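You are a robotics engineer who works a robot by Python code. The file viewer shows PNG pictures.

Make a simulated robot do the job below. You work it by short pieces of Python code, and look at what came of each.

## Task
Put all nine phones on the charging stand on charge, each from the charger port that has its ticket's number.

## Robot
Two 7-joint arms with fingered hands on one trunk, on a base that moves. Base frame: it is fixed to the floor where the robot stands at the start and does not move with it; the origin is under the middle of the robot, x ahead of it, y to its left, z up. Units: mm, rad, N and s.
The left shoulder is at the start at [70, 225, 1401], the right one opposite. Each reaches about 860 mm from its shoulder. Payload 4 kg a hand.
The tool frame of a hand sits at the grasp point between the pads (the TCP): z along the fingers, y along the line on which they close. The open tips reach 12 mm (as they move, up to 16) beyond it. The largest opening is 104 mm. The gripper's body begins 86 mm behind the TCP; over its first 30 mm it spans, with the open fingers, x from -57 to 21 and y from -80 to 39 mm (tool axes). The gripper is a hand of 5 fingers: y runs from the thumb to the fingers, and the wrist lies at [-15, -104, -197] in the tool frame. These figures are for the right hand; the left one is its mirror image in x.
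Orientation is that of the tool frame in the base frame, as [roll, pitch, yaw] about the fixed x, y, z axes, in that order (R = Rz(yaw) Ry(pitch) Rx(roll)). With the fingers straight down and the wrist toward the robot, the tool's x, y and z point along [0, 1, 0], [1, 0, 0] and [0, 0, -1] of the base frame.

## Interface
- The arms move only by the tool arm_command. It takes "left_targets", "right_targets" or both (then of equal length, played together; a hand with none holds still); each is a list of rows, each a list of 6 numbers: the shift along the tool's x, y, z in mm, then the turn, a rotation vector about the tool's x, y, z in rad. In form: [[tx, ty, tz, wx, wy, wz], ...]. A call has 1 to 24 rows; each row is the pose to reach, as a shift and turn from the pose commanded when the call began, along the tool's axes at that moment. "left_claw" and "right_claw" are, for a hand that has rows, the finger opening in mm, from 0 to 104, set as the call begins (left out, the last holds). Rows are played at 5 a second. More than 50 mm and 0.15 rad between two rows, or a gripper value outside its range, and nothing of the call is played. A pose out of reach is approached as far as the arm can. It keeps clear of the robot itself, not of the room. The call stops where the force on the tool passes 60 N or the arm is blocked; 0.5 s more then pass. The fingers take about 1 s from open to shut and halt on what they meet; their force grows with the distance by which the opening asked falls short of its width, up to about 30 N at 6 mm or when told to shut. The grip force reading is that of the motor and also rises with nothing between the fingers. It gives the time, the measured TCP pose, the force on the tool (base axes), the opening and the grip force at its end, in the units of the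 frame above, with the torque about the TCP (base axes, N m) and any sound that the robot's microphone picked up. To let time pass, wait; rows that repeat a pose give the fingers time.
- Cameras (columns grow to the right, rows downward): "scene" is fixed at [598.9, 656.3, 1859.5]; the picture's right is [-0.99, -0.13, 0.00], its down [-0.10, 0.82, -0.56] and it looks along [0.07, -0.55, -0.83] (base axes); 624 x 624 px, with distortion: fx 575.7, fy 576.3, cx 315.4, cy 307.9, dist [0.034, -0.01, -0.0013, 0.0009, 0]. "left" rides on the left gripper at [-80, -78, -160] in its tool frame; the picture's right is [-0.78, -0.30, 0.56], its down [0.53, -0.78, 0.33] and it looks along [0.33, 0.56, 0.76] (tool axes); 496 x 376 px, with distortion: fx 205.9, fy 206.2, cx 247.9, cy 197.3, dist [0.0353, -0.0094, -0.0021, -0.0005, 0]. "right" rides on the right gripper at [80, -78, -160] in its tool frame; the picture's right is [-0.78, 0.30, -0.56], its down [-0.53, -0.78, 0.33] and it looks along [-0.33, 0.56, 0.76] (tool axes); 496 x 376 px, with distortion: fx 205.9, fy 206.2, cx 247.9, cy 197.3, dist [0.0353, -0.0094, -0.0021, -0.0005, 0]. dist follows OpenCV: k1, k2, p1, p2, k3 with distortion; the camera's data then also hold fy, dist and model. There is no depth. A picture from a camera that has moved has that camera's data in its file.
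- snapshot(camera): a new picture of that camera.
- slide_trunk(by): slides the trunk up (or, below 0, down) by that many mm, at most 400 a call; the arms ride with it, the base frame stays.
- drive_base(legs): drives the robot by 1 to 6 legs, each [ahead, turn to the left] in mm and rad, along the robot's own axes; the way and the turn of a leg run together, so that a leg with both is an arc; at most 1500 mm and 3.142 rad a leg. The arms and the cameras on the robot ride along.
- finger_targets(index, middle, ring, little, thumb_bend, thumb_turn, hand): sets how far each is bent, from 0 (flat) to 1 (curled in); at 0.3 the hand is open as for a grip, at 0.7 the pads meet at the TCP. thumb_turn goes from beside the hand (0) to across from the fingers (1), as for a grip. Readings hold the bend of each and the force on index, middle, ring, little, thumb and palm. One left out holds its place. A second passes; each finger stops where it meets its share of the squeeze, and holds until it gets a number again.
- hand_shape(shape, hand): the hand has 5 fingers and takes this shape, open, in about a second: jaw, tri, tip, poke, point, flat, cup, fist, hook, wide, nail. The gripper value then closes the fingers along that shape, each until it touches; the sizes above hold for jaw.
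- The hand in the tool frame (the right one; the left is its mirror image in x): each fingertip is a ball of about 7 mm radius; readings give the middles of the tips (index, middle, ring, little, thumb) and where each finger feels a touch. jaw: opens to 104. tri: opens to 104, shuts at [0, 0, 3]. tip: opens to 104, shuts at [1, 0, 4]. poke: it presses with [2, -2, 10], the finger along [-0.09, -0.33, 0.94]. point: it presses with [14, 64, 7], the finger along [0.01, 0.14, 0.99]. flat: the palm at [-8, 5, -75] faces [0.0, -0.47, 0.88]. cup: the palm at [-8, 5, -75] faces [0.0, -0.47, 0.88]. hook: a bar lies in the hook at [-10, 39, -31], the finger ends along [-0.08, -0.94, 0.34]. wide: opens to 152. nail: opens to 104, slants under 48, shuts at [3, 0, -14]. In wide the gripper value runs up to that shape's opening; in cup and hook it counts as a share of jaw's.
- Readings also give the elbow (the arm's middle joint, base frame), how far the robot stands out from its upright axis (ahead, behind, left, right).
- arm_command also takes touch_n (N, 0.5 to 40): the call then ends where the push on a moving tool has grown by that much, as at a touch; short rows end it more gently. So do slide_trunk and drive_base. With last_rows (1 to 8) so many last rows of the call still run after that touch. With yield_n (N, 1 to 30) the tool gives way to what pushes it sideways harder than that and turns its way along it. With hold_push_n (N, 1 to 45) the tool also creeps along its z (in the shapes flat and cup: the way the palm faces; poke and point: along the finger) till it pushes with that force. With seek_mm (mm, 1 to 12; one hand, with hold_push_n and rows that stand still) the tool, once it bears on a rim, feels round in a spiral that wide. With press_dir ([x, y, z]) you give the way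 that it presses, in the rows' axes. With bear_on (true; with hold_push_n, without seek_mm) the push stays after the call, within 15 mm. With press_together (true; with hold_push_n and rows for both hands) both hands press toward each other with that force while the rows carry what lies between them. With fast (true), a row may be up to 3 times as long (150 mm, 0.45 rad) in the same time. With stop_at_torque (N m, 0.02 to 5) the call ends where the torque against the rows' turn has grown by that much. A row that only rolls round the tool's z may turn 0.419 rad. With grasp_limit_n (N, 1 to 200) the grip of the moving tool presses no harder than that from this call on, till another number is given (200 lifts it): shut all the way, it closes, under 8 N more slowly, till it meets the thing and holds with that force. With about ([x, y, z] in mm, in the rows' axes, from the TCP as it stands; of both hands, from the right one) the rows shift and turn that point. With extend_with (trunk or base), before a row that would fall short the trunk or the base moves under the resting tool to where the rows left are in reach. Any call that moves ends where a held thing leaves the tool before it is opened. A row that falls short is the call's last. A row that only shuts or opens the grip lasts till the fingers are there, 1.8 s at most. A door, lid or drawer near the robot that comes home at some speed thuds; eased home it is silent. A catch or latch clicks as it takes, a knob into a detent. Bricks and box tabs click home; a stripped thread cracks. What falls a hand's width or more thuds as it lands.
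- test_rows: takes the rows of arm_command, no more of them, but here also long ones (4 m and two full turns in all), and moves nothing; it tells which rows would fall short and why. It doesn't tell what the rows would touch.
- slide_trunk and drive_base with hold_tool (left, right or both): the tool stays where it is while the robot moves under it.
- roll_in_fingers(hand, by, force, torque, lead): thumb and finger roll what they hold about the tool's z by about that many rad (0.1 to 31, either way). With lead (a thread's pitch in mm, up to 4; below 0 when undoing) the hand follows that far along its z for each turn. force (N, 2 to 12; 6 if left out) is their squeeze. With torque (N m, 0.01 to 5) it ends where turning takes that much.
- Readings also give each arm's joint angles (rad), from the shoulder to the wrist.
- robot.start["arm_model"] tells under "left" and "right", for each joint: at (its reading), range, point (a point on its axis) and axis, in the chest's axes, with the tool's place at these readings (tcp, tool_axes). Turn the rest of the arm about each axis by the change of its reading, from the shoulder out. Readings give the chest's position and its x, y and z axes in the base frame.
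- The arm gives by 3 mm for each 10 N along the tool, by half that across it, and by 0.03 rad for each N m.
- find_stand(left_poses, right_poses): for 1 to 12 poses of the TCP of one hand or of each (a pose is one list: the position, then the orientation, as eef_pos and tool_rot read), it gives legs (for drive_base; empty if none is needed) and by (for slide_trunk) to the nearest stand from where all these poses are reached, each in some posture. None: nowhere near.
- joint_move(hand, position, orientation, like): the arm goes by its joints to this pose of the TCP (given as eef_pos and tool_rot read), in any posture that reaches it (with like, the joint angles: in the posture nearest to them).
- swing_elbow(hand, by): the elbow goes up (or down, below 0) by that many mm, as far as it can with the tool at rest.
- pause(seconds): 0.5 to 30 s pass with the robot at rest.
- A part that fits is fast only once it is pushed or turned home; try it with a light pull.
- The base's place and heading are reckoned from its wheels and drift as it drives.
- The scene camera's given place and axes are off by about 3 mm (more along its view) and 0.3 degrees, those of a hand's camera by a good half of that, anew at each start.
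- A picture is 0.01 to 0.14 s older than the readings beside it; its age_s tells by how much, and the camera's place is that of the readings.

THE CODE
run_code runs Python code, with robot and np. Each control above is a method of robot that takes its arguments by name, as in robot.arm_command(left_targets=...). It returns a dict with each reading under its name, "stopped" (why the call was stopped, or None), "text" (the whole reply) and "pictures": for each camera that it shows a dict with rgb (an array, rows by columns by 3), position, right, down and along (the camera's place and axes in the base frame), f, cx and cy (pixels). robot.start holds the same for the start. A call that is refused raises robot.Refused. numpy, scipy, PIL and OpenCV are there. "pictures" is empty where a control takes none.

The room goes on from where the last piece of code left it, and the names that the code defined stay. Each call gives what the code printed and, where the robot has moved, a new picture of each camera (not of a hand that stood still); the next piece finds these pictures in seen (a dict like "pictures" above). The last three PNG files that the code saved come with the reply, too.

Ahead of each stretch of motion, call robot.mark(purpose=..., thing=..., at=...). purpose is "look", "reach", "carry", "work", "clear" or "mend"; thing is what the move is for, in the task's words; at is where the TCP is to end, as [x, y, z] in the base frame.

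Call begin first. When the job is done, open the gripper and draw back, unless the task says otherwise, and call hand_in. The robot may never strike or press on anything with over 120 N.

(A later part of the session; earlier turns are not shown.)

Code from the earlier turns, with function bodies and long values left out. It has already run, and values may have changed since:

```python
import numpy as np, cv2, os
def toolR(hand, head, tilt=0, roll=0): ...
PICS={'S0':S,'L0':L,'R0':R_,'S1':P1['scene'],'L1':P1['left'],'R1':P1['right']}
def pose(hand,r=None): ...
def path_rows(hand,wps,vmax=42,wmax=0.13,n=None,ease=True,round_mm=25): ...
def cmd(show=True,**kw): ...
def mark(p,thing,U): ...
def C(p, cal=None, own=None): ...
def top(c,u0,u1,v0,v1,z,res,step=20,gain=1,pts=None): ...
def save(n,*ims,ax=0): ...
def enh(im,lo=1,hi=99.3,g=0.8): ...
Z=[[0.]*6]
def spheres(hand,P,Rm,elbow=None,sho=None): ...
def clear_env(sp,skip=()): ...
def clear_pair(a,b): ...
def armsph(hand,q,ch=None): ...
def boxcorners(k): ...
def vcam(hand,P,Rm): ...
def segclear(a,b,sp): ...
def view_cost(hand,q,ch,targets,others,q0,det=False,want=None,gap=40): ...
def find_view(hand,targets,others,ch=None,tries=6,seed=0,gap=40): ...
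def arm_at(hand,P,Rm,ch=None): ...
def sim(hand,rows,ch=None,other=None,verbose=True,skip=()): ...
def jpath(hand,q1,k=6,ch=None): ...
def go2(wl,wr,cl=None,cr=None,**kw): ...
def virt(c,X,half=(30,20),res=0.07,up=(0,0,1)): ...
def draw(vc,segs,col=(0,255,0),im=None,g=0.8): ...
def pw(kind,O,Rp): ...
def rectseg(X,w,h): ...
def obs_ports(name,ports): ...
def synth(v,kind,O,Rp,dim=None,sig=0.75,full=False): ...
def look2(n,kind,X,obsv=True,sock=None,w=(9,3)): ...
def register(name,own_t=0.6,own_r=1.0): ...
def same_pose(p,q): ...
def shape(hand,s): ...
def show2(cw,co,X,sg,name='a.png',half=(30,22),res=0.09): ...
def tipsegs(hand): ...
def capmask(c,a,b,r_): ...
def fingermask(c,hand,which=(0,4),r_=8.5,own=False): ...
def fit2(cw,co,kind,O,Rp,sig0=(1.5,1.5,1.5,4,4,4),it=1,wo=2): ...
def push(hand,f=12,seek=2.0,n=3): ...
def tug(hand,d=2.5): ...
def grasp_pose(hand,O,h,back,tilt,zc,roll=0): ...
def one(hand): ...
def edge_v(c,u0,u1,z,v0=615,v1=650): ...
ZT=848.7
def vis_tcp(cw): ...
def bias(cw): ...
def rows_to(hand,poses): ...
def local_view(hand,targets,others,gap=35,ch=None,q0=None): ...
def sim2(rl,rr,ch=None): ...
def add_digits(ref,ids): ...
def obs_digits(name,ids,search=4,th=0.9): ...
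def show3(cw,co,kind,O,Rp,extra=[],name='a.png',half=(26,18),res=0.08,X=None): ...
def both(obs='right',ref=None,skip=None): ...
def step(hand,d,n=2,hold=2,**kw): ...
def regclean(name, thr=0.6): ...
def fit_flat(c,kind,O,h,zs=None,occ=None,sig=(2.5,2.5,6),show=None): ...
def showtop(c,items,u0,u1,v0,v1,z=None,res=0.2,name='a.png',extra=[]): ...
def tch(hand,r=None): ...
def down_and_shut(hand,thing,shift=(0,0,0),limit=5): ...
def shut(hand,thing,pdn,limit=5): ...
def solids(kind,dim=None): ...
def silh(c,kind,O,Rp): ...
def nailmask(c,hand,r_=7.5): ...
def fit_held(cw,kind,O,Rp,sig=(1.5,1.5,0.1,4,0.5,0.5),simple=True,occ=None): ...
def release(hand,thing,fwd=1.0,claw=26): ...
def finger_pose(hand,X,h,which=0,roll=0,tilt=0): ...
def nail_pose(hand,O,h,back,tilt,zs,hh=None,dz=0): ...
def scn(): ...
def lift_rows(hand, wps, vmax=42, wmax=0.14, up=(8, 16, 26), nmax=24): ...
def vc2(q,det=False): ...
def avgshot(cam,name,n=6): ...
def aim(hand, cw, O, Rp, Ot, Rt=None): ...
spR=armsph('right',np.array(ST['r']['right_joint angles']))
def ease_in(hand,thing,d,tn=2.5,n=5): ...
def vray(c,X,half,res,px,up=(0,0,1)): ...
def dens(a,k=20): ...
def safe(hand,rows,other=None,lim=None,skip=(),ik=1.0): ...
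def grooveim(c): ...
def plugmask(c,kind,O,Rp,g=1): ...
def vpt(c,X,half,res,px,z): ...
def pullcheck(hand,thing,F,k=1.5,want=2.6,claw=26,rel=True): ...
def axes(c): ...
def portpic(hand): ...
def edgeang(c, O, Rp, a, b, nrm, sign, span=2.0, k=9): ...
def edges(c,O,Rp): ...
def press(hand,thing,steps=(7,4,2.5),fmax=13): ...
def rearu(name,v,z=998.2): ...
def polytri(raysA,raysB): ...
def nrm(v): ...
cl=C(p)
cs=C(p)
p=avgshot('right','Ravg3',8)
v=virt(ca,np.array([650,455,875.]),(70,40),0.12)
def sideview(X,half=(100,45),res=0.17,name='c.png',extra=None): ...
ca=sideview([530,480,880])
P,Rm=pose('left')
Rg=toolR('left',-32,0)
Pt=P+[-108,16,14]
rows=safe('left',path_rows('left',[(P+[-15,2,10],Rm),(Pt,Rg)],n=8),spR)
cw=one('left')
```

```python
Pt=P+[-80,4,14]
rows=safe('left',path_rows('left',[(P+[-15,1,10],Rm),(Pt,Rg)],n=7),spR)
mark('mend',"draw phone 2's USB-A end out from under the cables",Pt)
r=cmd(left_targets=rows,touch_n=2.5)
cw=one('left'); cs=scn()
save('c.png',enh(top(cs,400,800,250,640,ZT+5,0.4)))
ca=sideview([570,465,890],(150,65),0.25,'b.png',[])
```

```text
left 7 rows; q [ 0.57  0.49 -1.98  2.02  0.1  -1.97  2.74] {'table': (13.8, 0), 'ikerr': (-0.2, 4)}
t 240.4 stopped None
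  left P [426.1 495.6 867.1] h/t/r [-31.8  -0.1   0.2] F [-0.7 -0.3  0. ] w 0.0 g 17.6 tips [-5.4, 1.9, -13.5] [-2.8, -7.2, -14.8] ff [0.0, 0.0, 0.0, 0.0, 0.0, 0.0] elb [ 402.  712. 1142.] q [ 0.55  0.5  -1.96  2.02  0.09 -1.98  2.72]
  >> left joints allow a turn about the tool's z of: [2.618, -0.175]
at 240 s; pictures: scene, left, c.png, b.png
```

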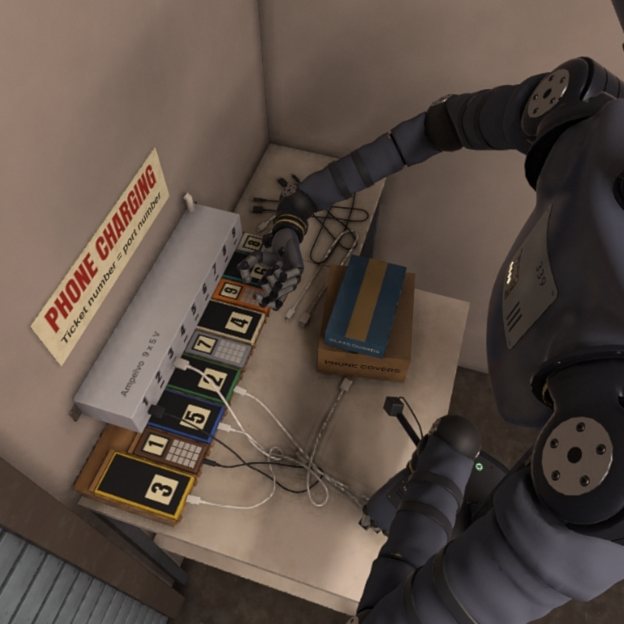

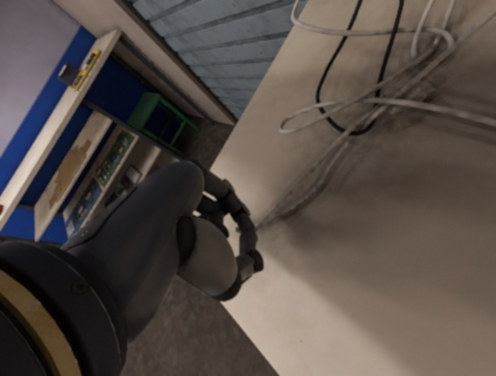

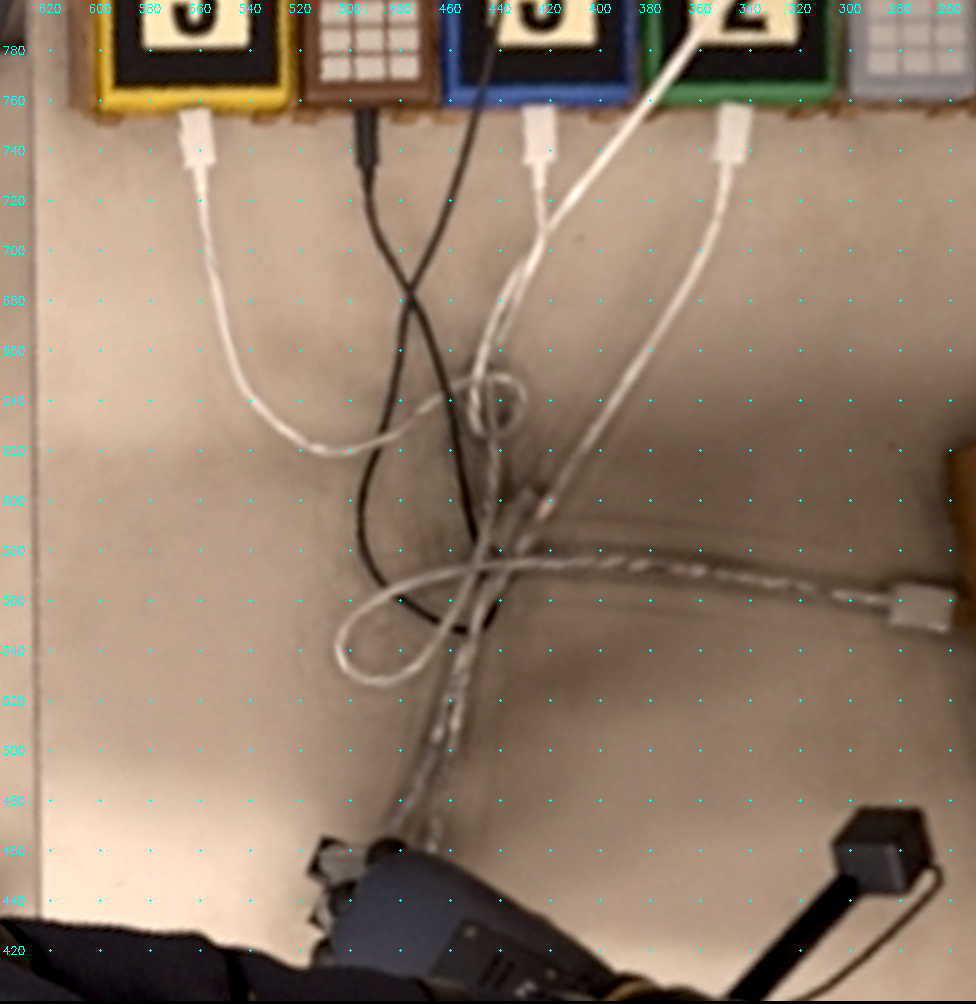

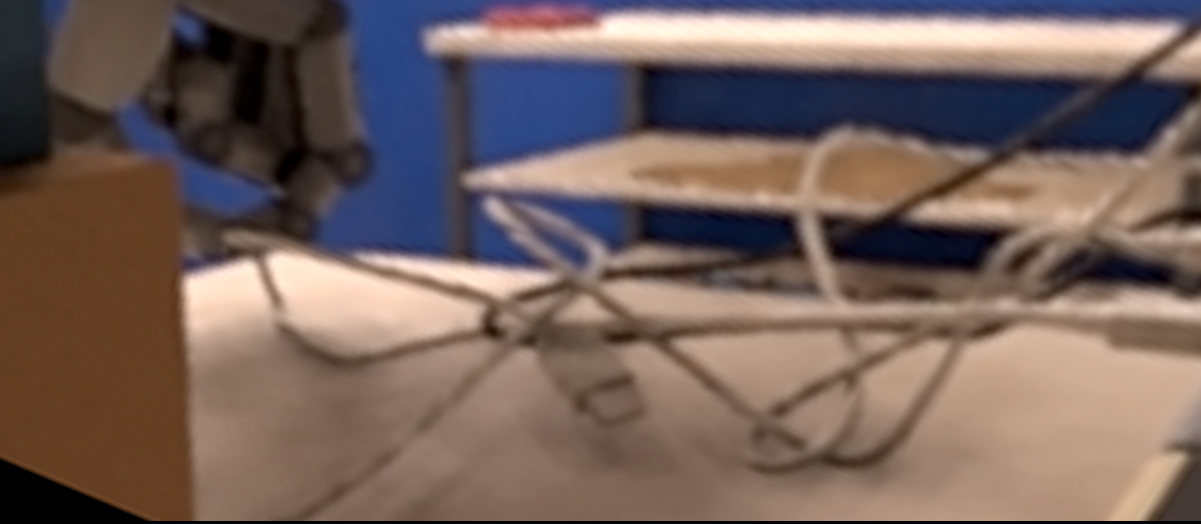

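```python
P,Rm=pose('left'); Rg=toolR('left',-22,6); Pt=np.array([500,473,866.])
rows=safe('left',path_rows('left',[(P+[0.3,0,0],Rm)],n=1)+path_rows('left',[(Pt,Rg)],n=4),spR)
mark('mend',"pinch phone 2's cable again",Pt); r=cmd(left_targets=rows,left_claw=20.)
ca=sideview([530,465,875])
cw=one('left'); showtop(cw,[],460,610,410,530,z=ZT+18,res=0.2,name='b.png',extra=tipsegs('left'))
```

```text
left 5 rows; q [ 0.58  0.42 -1.81  1.88  0.16 -1.94  2.77] {'table': (22.5, 4), 'ikerr': (-0.3, 1)}
t 242.5 stopped None
  left P [500.6 472.1 866.6] h/t/r [-22.1   6.   -0.1] F [ 0.2  0.4 -0.2] w 20.4 g 0.1 tips [-2.0, 18.1, -13.6] [-2.0, -17.8, -15.4] ff [0.0, 0.0, 0.0, 0.1, 0.0, 0.0] elb [ 418.  689. 1136.] q [ 0.58  0.42 -1.8   1.89  0.15 -1.94  2.76]
  >> left joints allow a turn about the tool's z of: [6.283, -0.349]
at 243 s; pictures: scene, left, c.png, b.png
```

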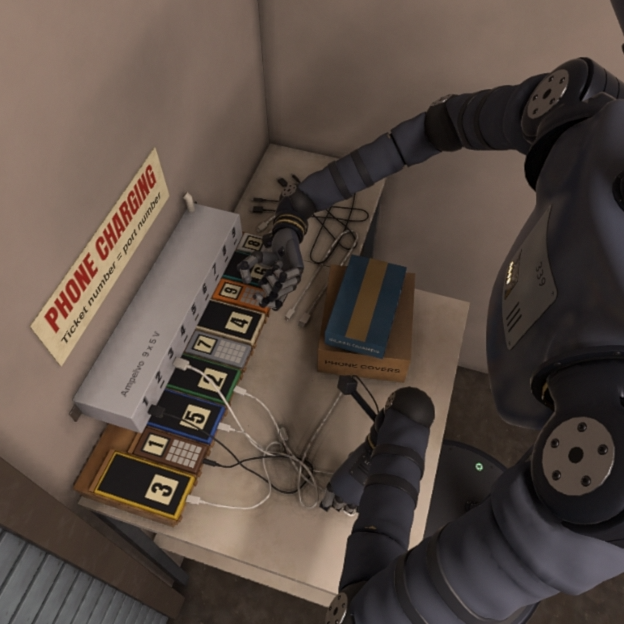

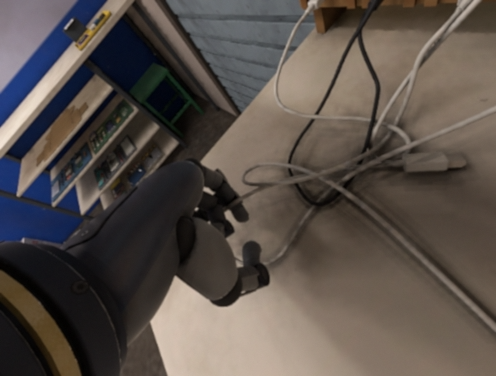

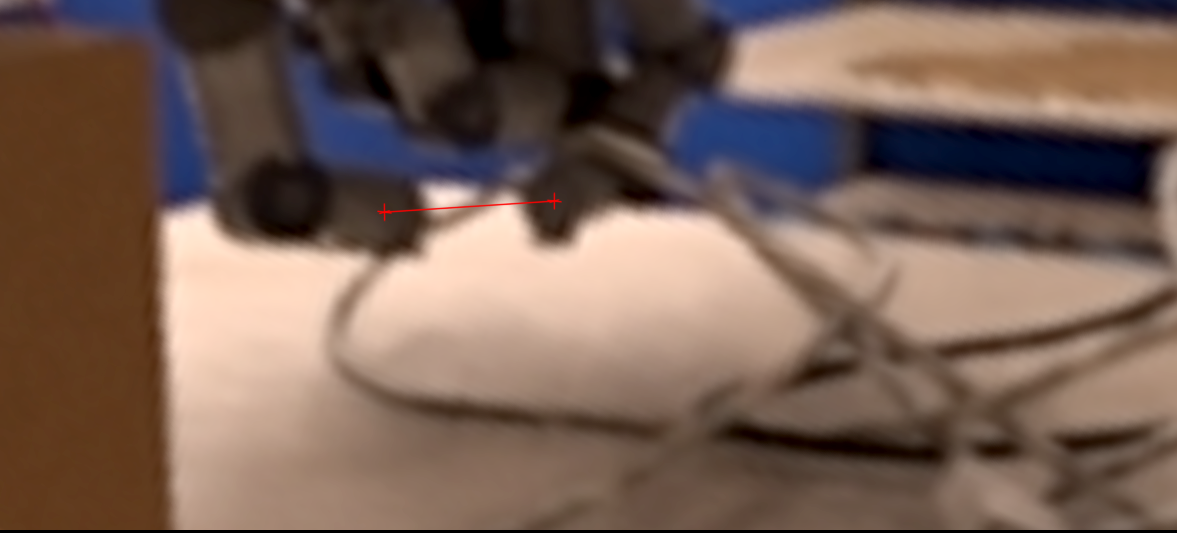

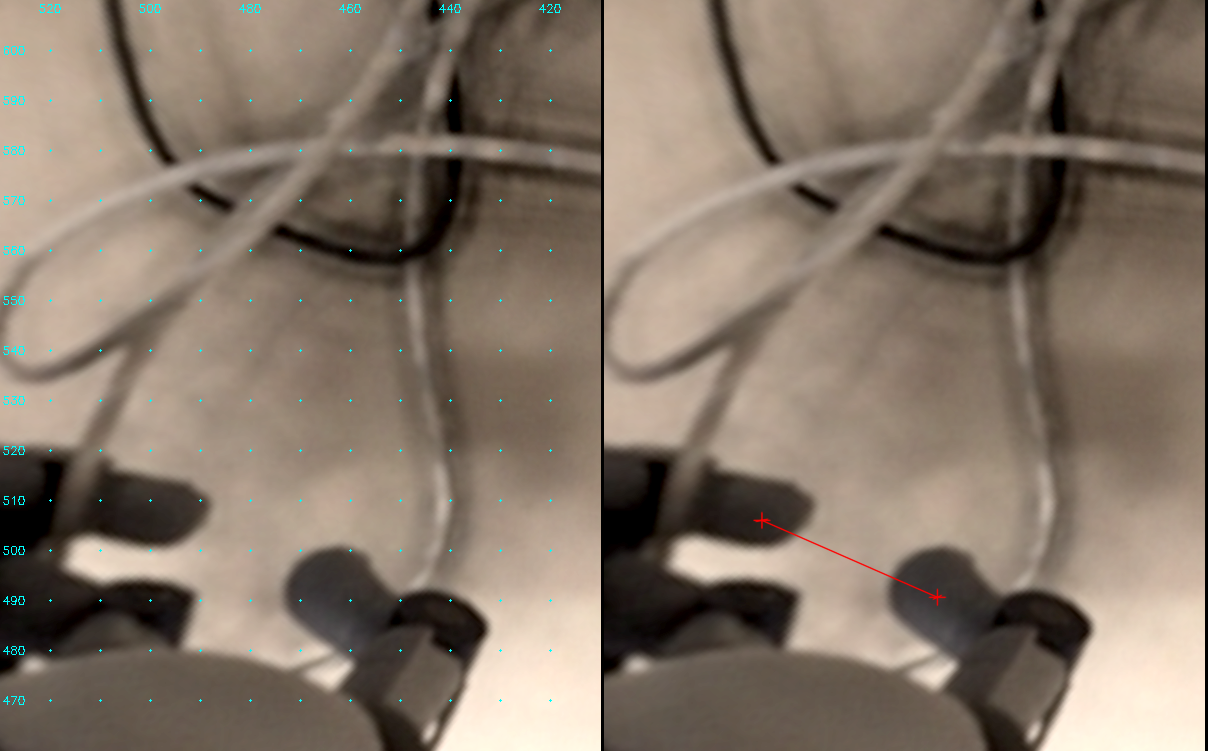

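```python
p=avgshot('left','Lavg9',6); cl=C(p); p=avgshot('scene','Savg',6); p['pre']=False; cs=C(p)
save('a.png',enh(top(cl,540,700,320,480,ZT+5,0.27,step=10)),enh(top(cs,540,700,320,480,ZT+5,0.27,step=10)),ax=1)
save('b.png',enh(top(cs,420,800,230,600,ZT+5,0.4)))
ca=sideview([600,420,885],(130,60),0.22,'c.png',[(np.array([u,400,ZT]),np.array([u,400,ZT+4.])) for u in range(500,741,20)])
```

```text
at 243 s; pictures: a.png, b.png, c.png
```

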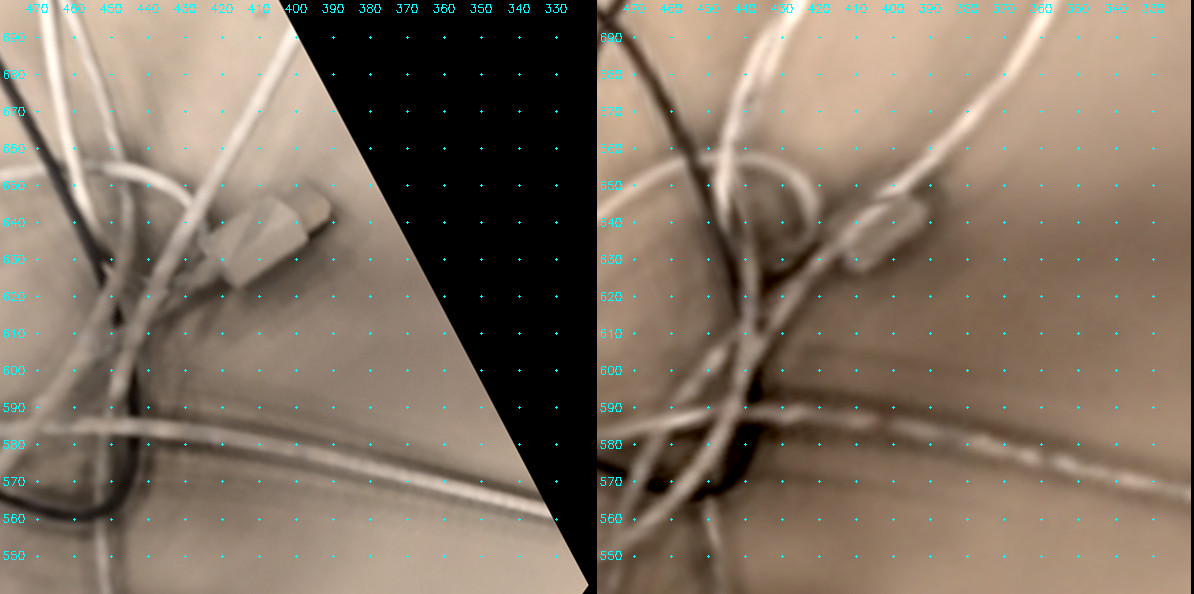

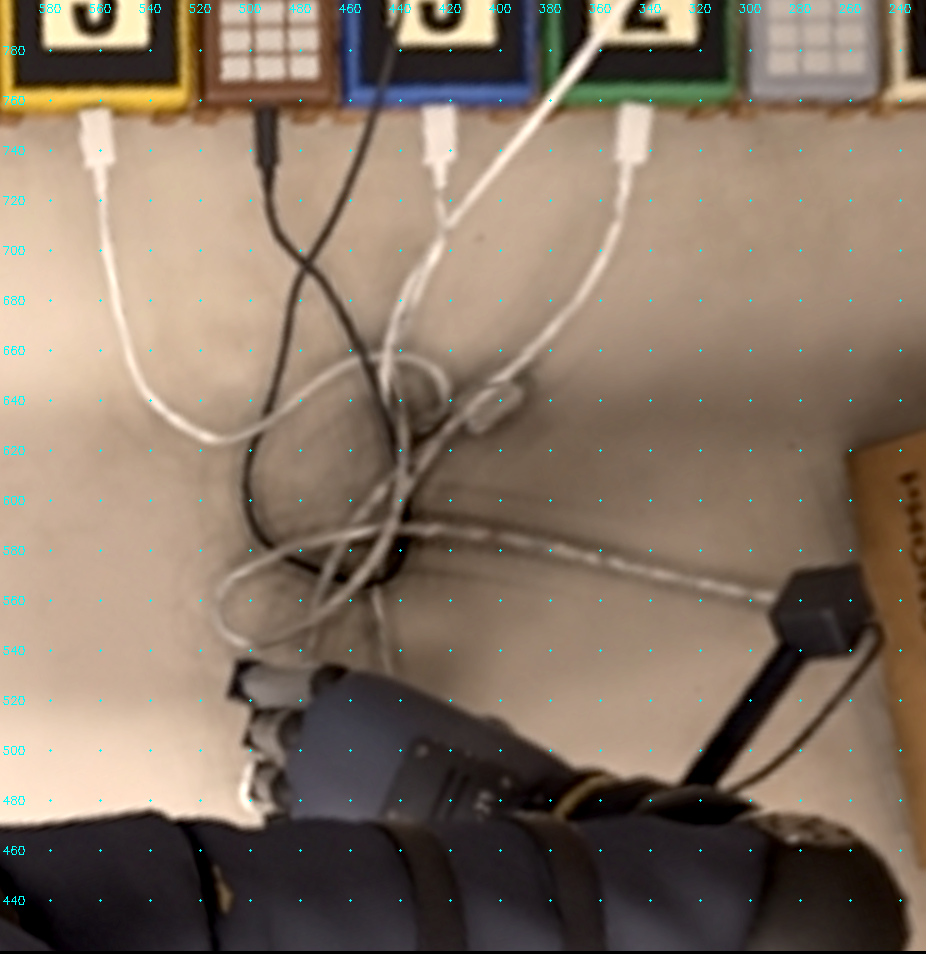

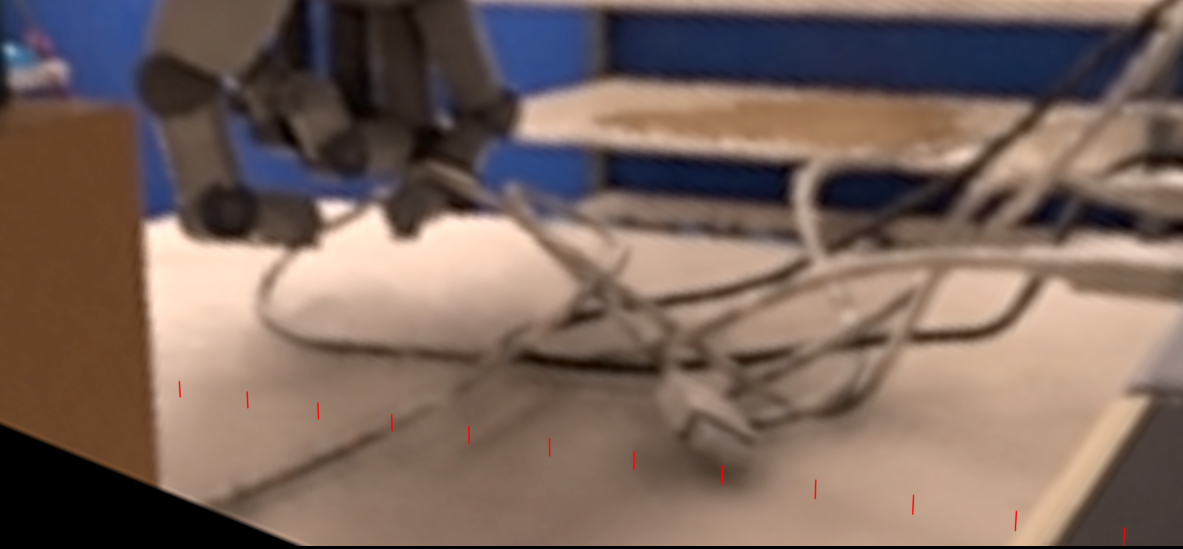

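```python
P,Rm=pose('left'); Rg=toolR('left',-32,0); Pt=np.array([392,497,869.])
rows=path_rows('left',[(P+[-1,0,0],Rm)],n=1)+path_rows('left',[(P+[-20,6,2],Rm),(Pt,Rg)],n=8); rows=safe('left',rows,spR); print(robot.test_rows(left_targets=rows)['text'][:200])
mark('mend',"draw phone 2's USB-A end out from under the cables",Pt)
r=cmd(left_targets=rows,left_claw=0.,touch_n=2.6)
cw=one('left'); cs=scn()
save('c.png',enh(top(cs,380,800,250,640,ZT+5,0.4)))
ca=sideview([570,465,890],(150,65),0.25,'b.png',[])
```

```text
left 9 rows; q [ 0.59  0.46 -2.12  2.06  0.14 -2.01  2.88] {'table': (23.0, 0), 'ikerr': (-0.3, 7)}
every row is in reach
left fingertips at the last pose, as now bent (base frame): [[493.0, 427.0, 882.0], [470.0, 419.0, 915.0], [456.0, 427.0, 923.0], [447.0, 434.0, 930.0], [468.0, 401.0, 883.0]]
t 248.6 stopped None
  left P [393.8 497.4 868.5] h/t/r [-32.3   0.4   0.1] F [ 2.2 -1.2 -0.4] w 0.2 g 17.6 tips [-3.9, 3.5, -12.9] [-2.0, -5.0, -13.8] ff [0.1, 0.1, 0.0, 0.0, 0.0, 0.0] elb [ 320.  722. 1122.] q [ 0.26  0.57 -1.74  2.06 -0.2  -2.    2.52]
  >> left joints allow a turn about the tool's z of: [2.618, -1.222]
at 251 s; pictures: scene, left, c.png, b.png
```

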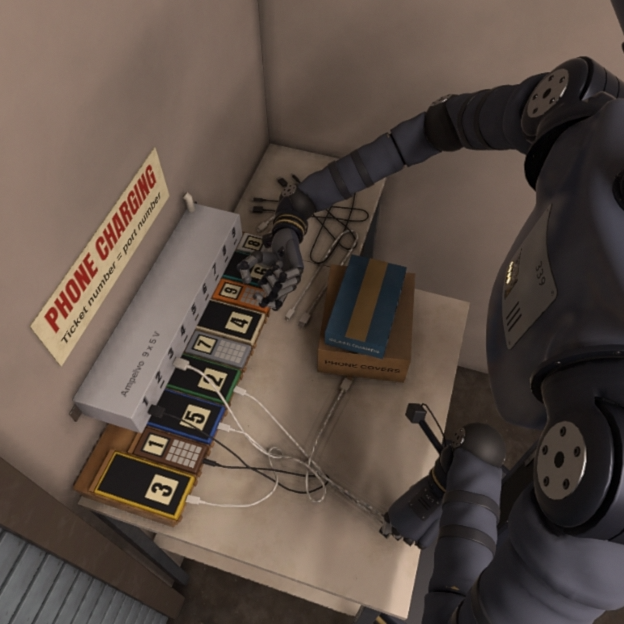

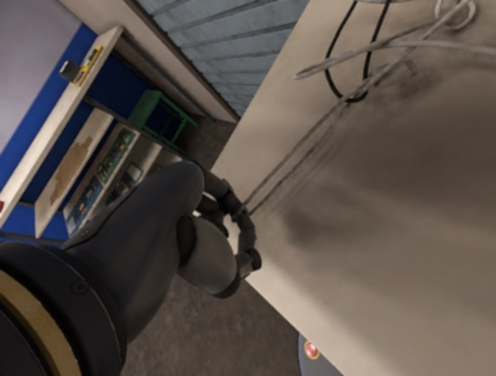

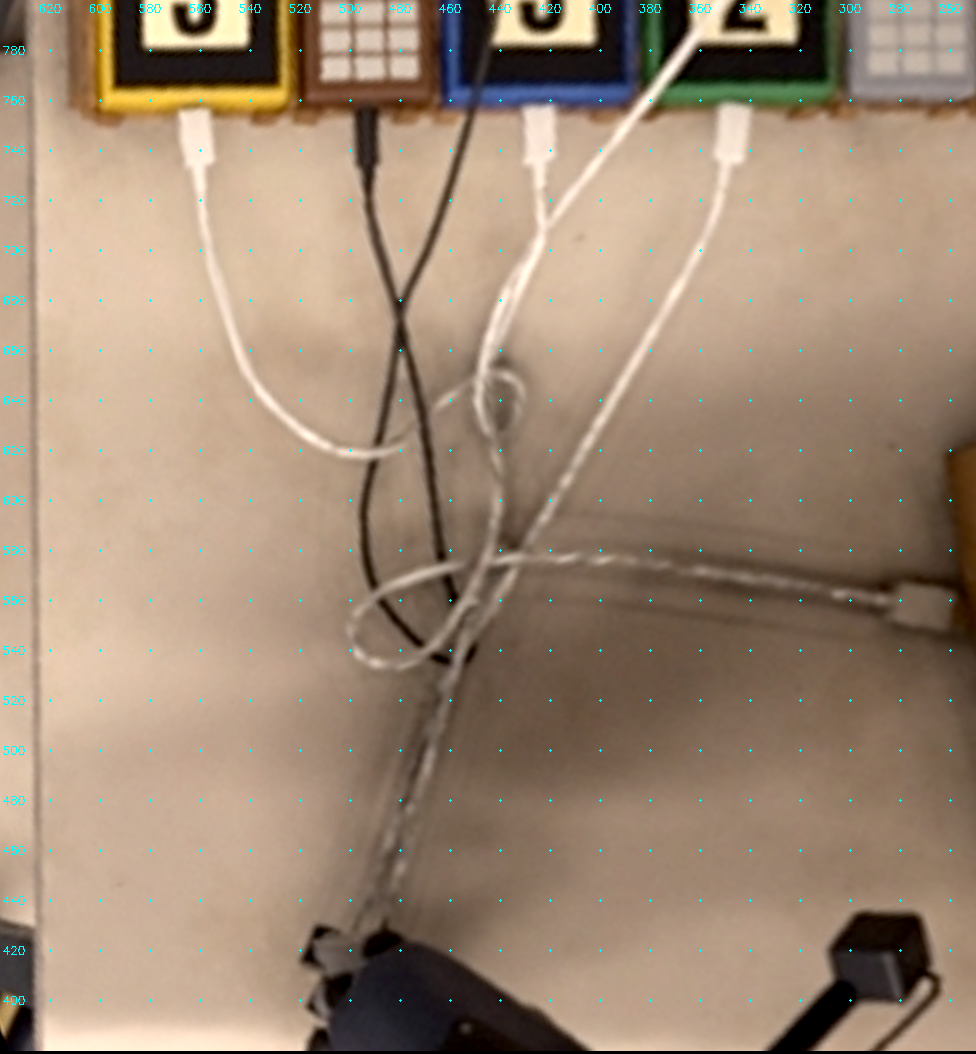

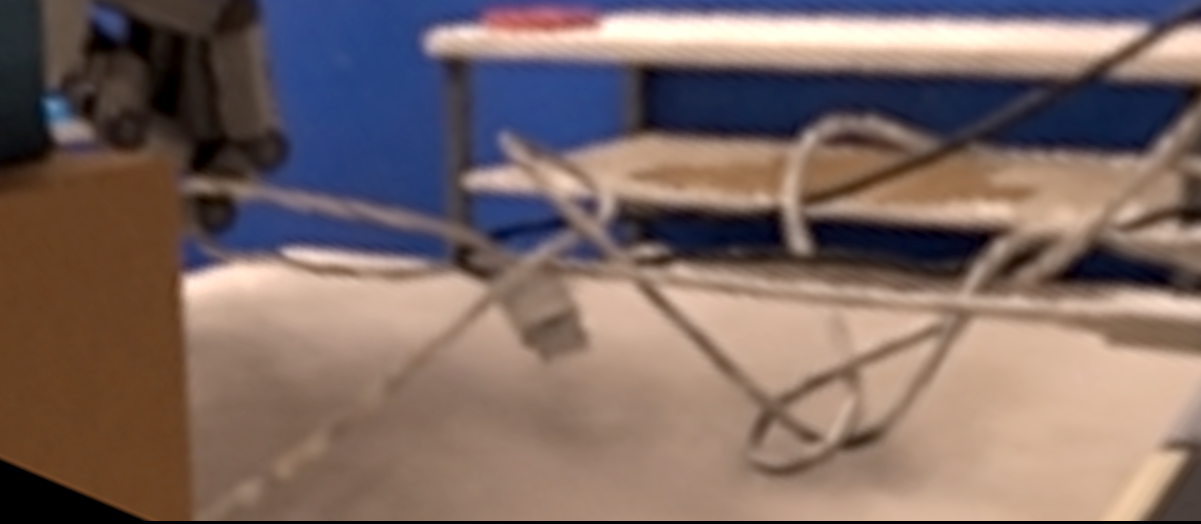

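```python
p=avgshot('left','Lavg9',8); cl=C(p)
save('a.png',enh(cv2.resize(cl['rgb'][10:140,290:470],None,fx=6.5,fy=6.5,interpolation=cv2.INTER_CUBIC)))
p=avgshot('scene','Savg',8); p['pre']=False; cs=C(p)
save('b.png',enh(top(cs,500,620,410,520,ZT+40,0.13,step=10)))
p=avgshot('right','Ravg3',10); p['own']=PICS['R50']['own']; ca=C(p)
v=virt(ca,np.array([560,455,888.]),(60,36),0.1); save('c.png',draw(v,[]))
```

```text
at 261 s; pictures: a.png, b.png, c.png
```

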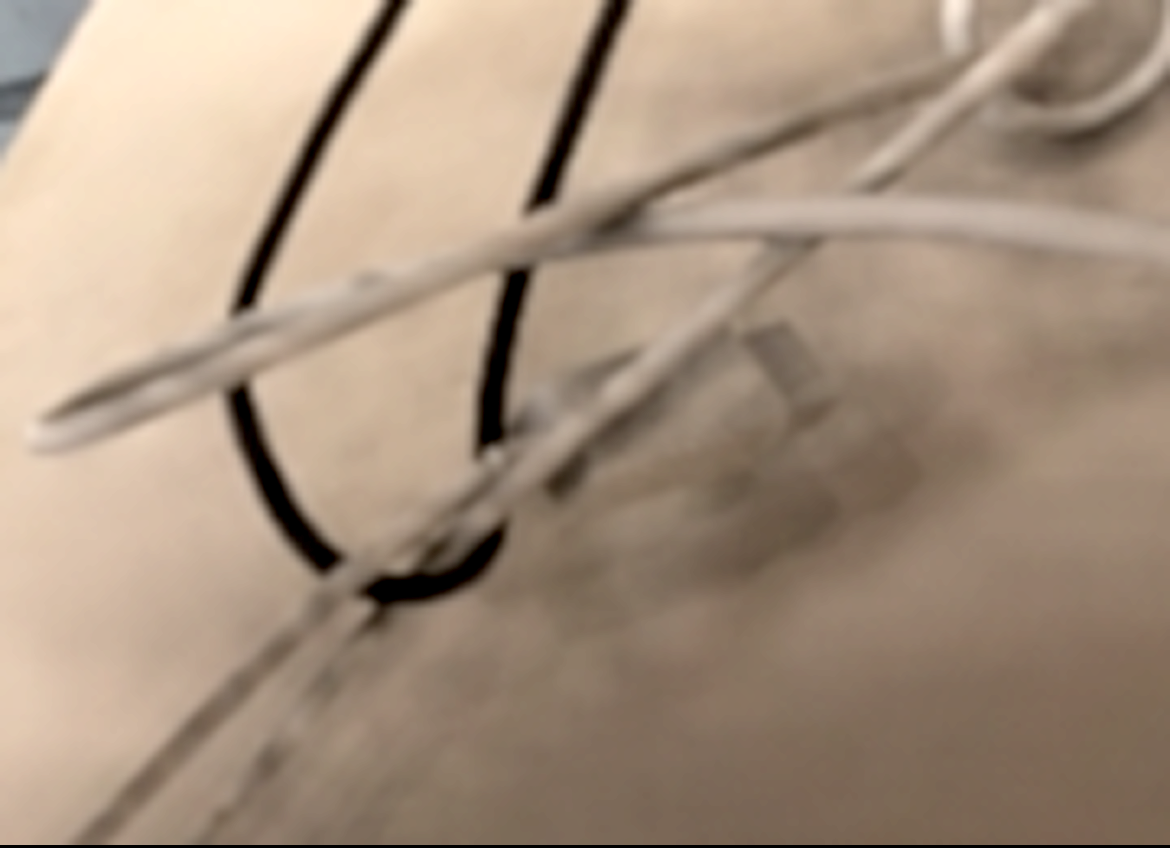

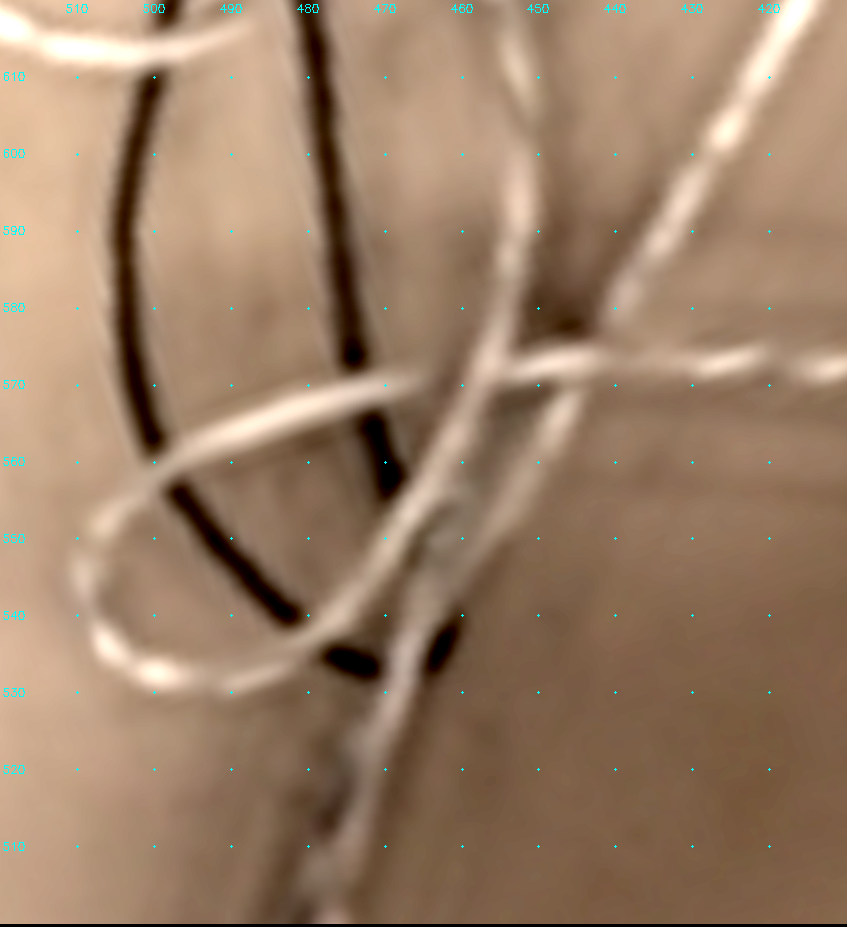

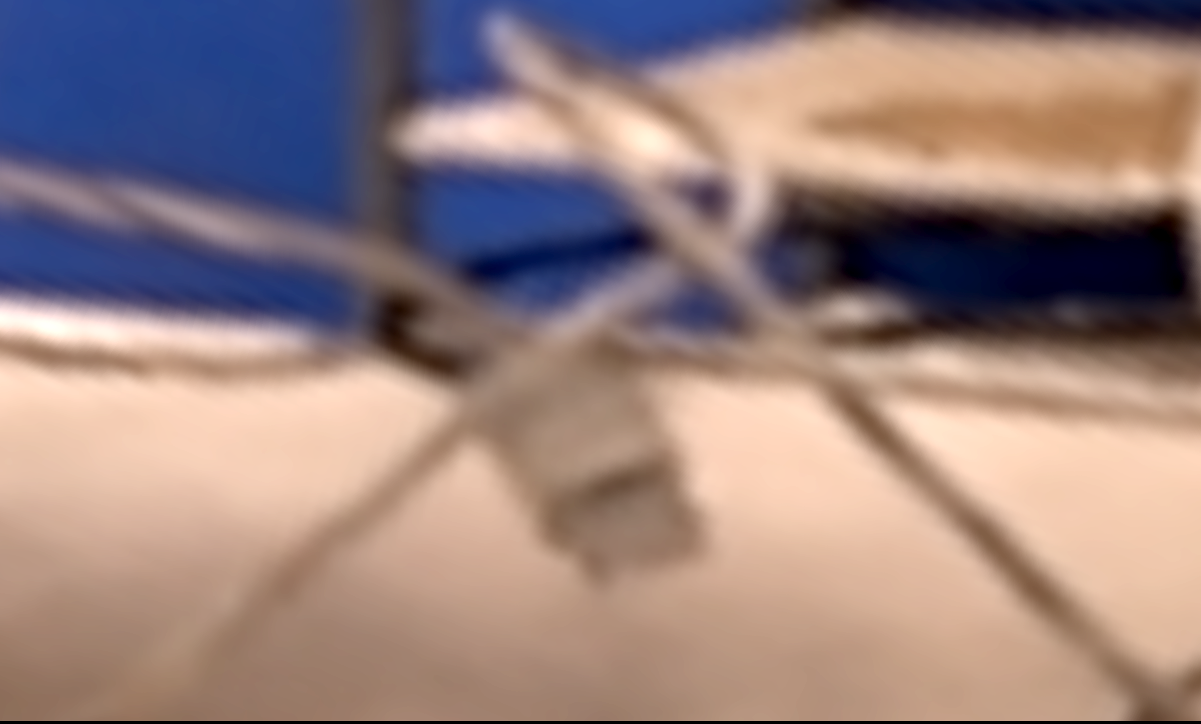

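```python
P,Rm=pose('left'); Rg=toolR('left',-26,5); Pt=np.array([503,470,862.])
rows=safe('left',path_rows('left',[(Pt,Rg)],n=8),spR)
mark('mend',"feed phone 2's USB-A end out onto open table",Pt)
r=cmd(left_targets=rows)
cw=one('left'); cs=scn()
save('c.png',enh(top(cs,440,800,250,600,ZT+5,0.4)))
ca=sideview([590,430,885],(140,62),0.24,'b.png',[])
```

```text
left 8 rows; q [ 0.37  0.44 -1.57  1.87 -0.08 -1.91  2.48] {'table': (18.5, 7), 'ikerr': (-0.3, 6)}
t 263.6 stopped None
  left P [502.4 470.1 860. ] h/t/r [-25.7   5.    0.1] F [0.6 0.4 0.3] w 0.2 g 18.7 tips [-3.9, 3.5, -12.9] [-2.0, -5.0, -13.8] ff [0.0, 0.0, 0.0, 0.0, 0.0, 0.1] elb [ 362.  688. 1111.] q [ 0.36  0.44 -1.55  1.87 -0.09 -1.92  2.47]
  >> left joints allow a turn about the tool's z of: [6.283, -0.873]
at 266 s; pictures: scene, left, c.png, b.png
```

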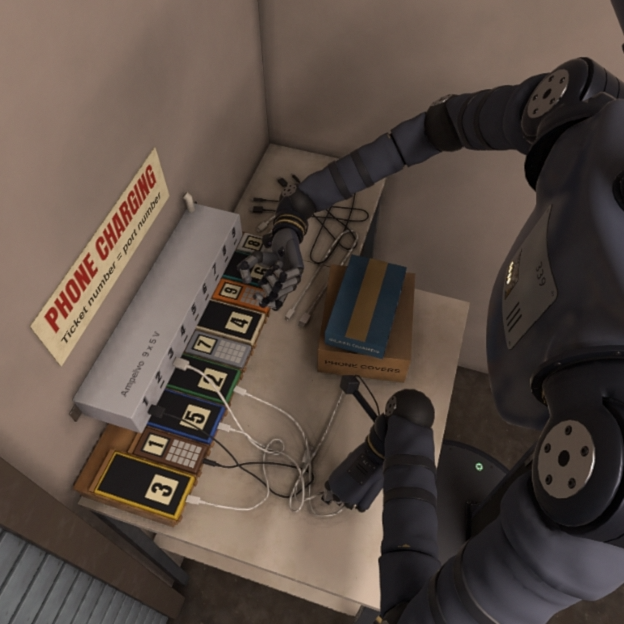

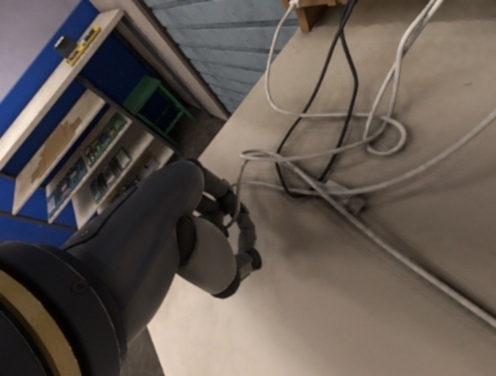

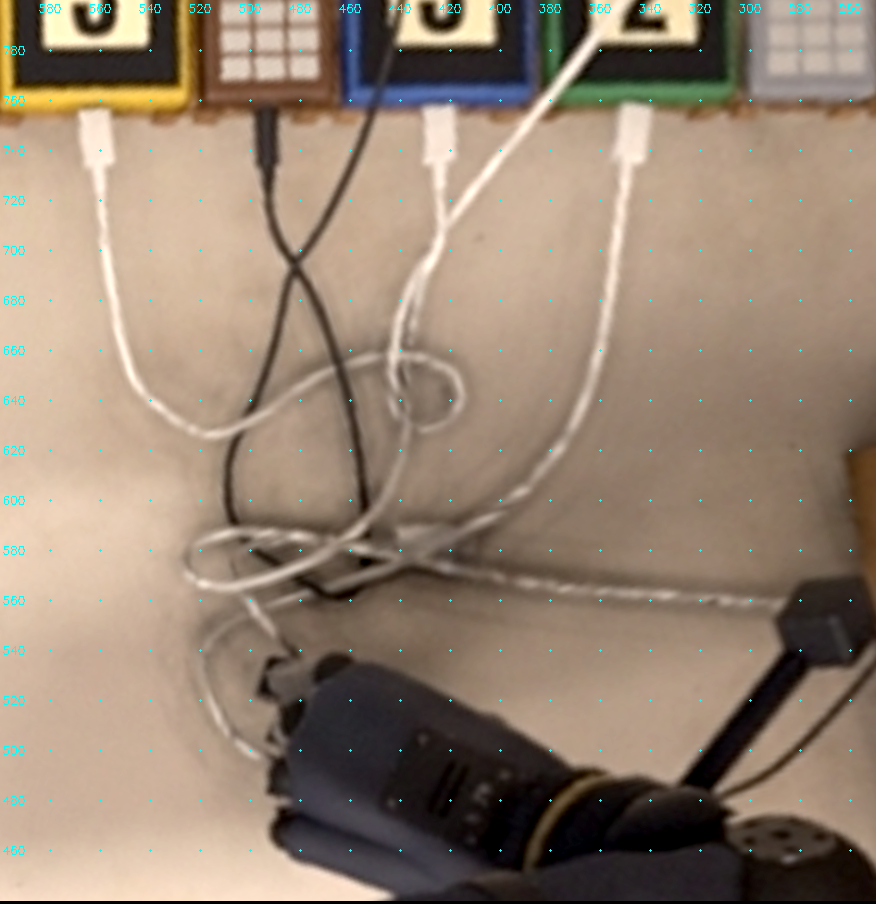

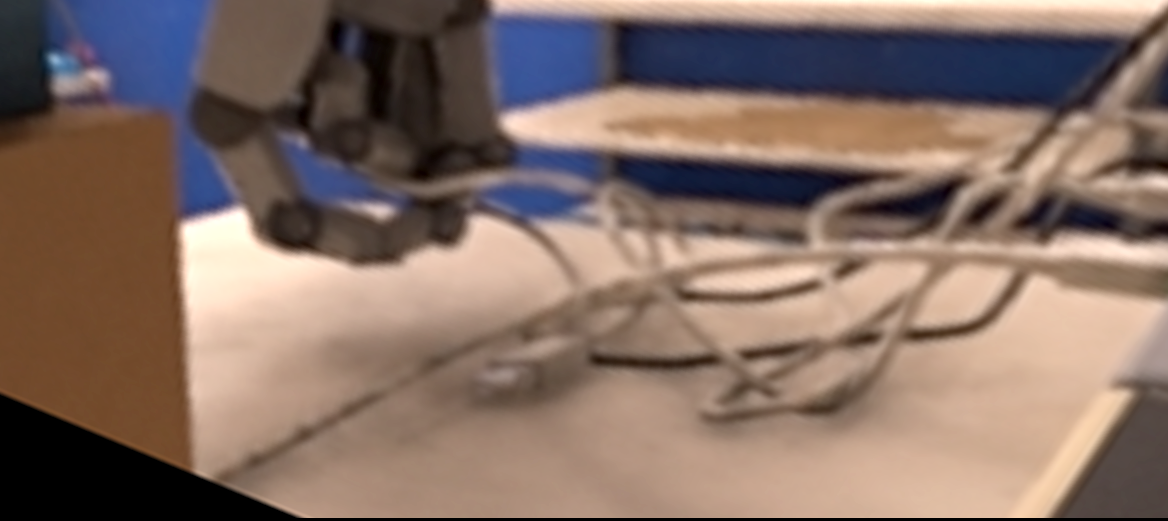

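```python
P,Rm=pose('left'); Pt=P+[4,20,16]
rows=safe('left',path_rows('left',[(P+[0,4,0],Rm),(P+[2,14,3],Rm),(Pt,Rm)],n=4),spR)
mark('mend',"take phone 2's cable between the fingertips",Pt); r=cmd(left_targets=rows+[rows[-1]],left_claw=62.)
cw=one('left'); cs=scn()
showtop(cw,[],450,610,410,560,z=ZT+30,res=0.26,name='a.png',extra=tipsegs('left'))
save('c.png',enh(top(cs,440,680,360,600,ZT+20,0.3)))
ca=sideview([545,480,885],(100,50),0.17,'b.png')
```

```text
left 4 rows; q [ 0.37  0.5  -1.54  1.94 -0.08 -1.92  2.45] {'table': (16.9, 0), 'ikerr': (-0.2, 1)}
t 267.8 stopped None
  left P [506.3 491.3 877.7] h/t/r [-25.7   5.    0.1] F [ 0.1  0.9 -0.7] w 61.9 g 0.0 tips [0.1, 38.4, -2.3] [0.8, -38.8, -5.2] ff [0.1, 0.0, 0.0, 0.0, 0.1, 0.0] elb [ 363.  709. 1125.] q [ 0.38  0.51 -1.55  1.95 -0.07 -1.93  2.46]
  >> left joints allow a turn about the tool's z of: [6.283, -0.175]
at 268 s; pictures: scene, left, a.png, c.png, b.png
```

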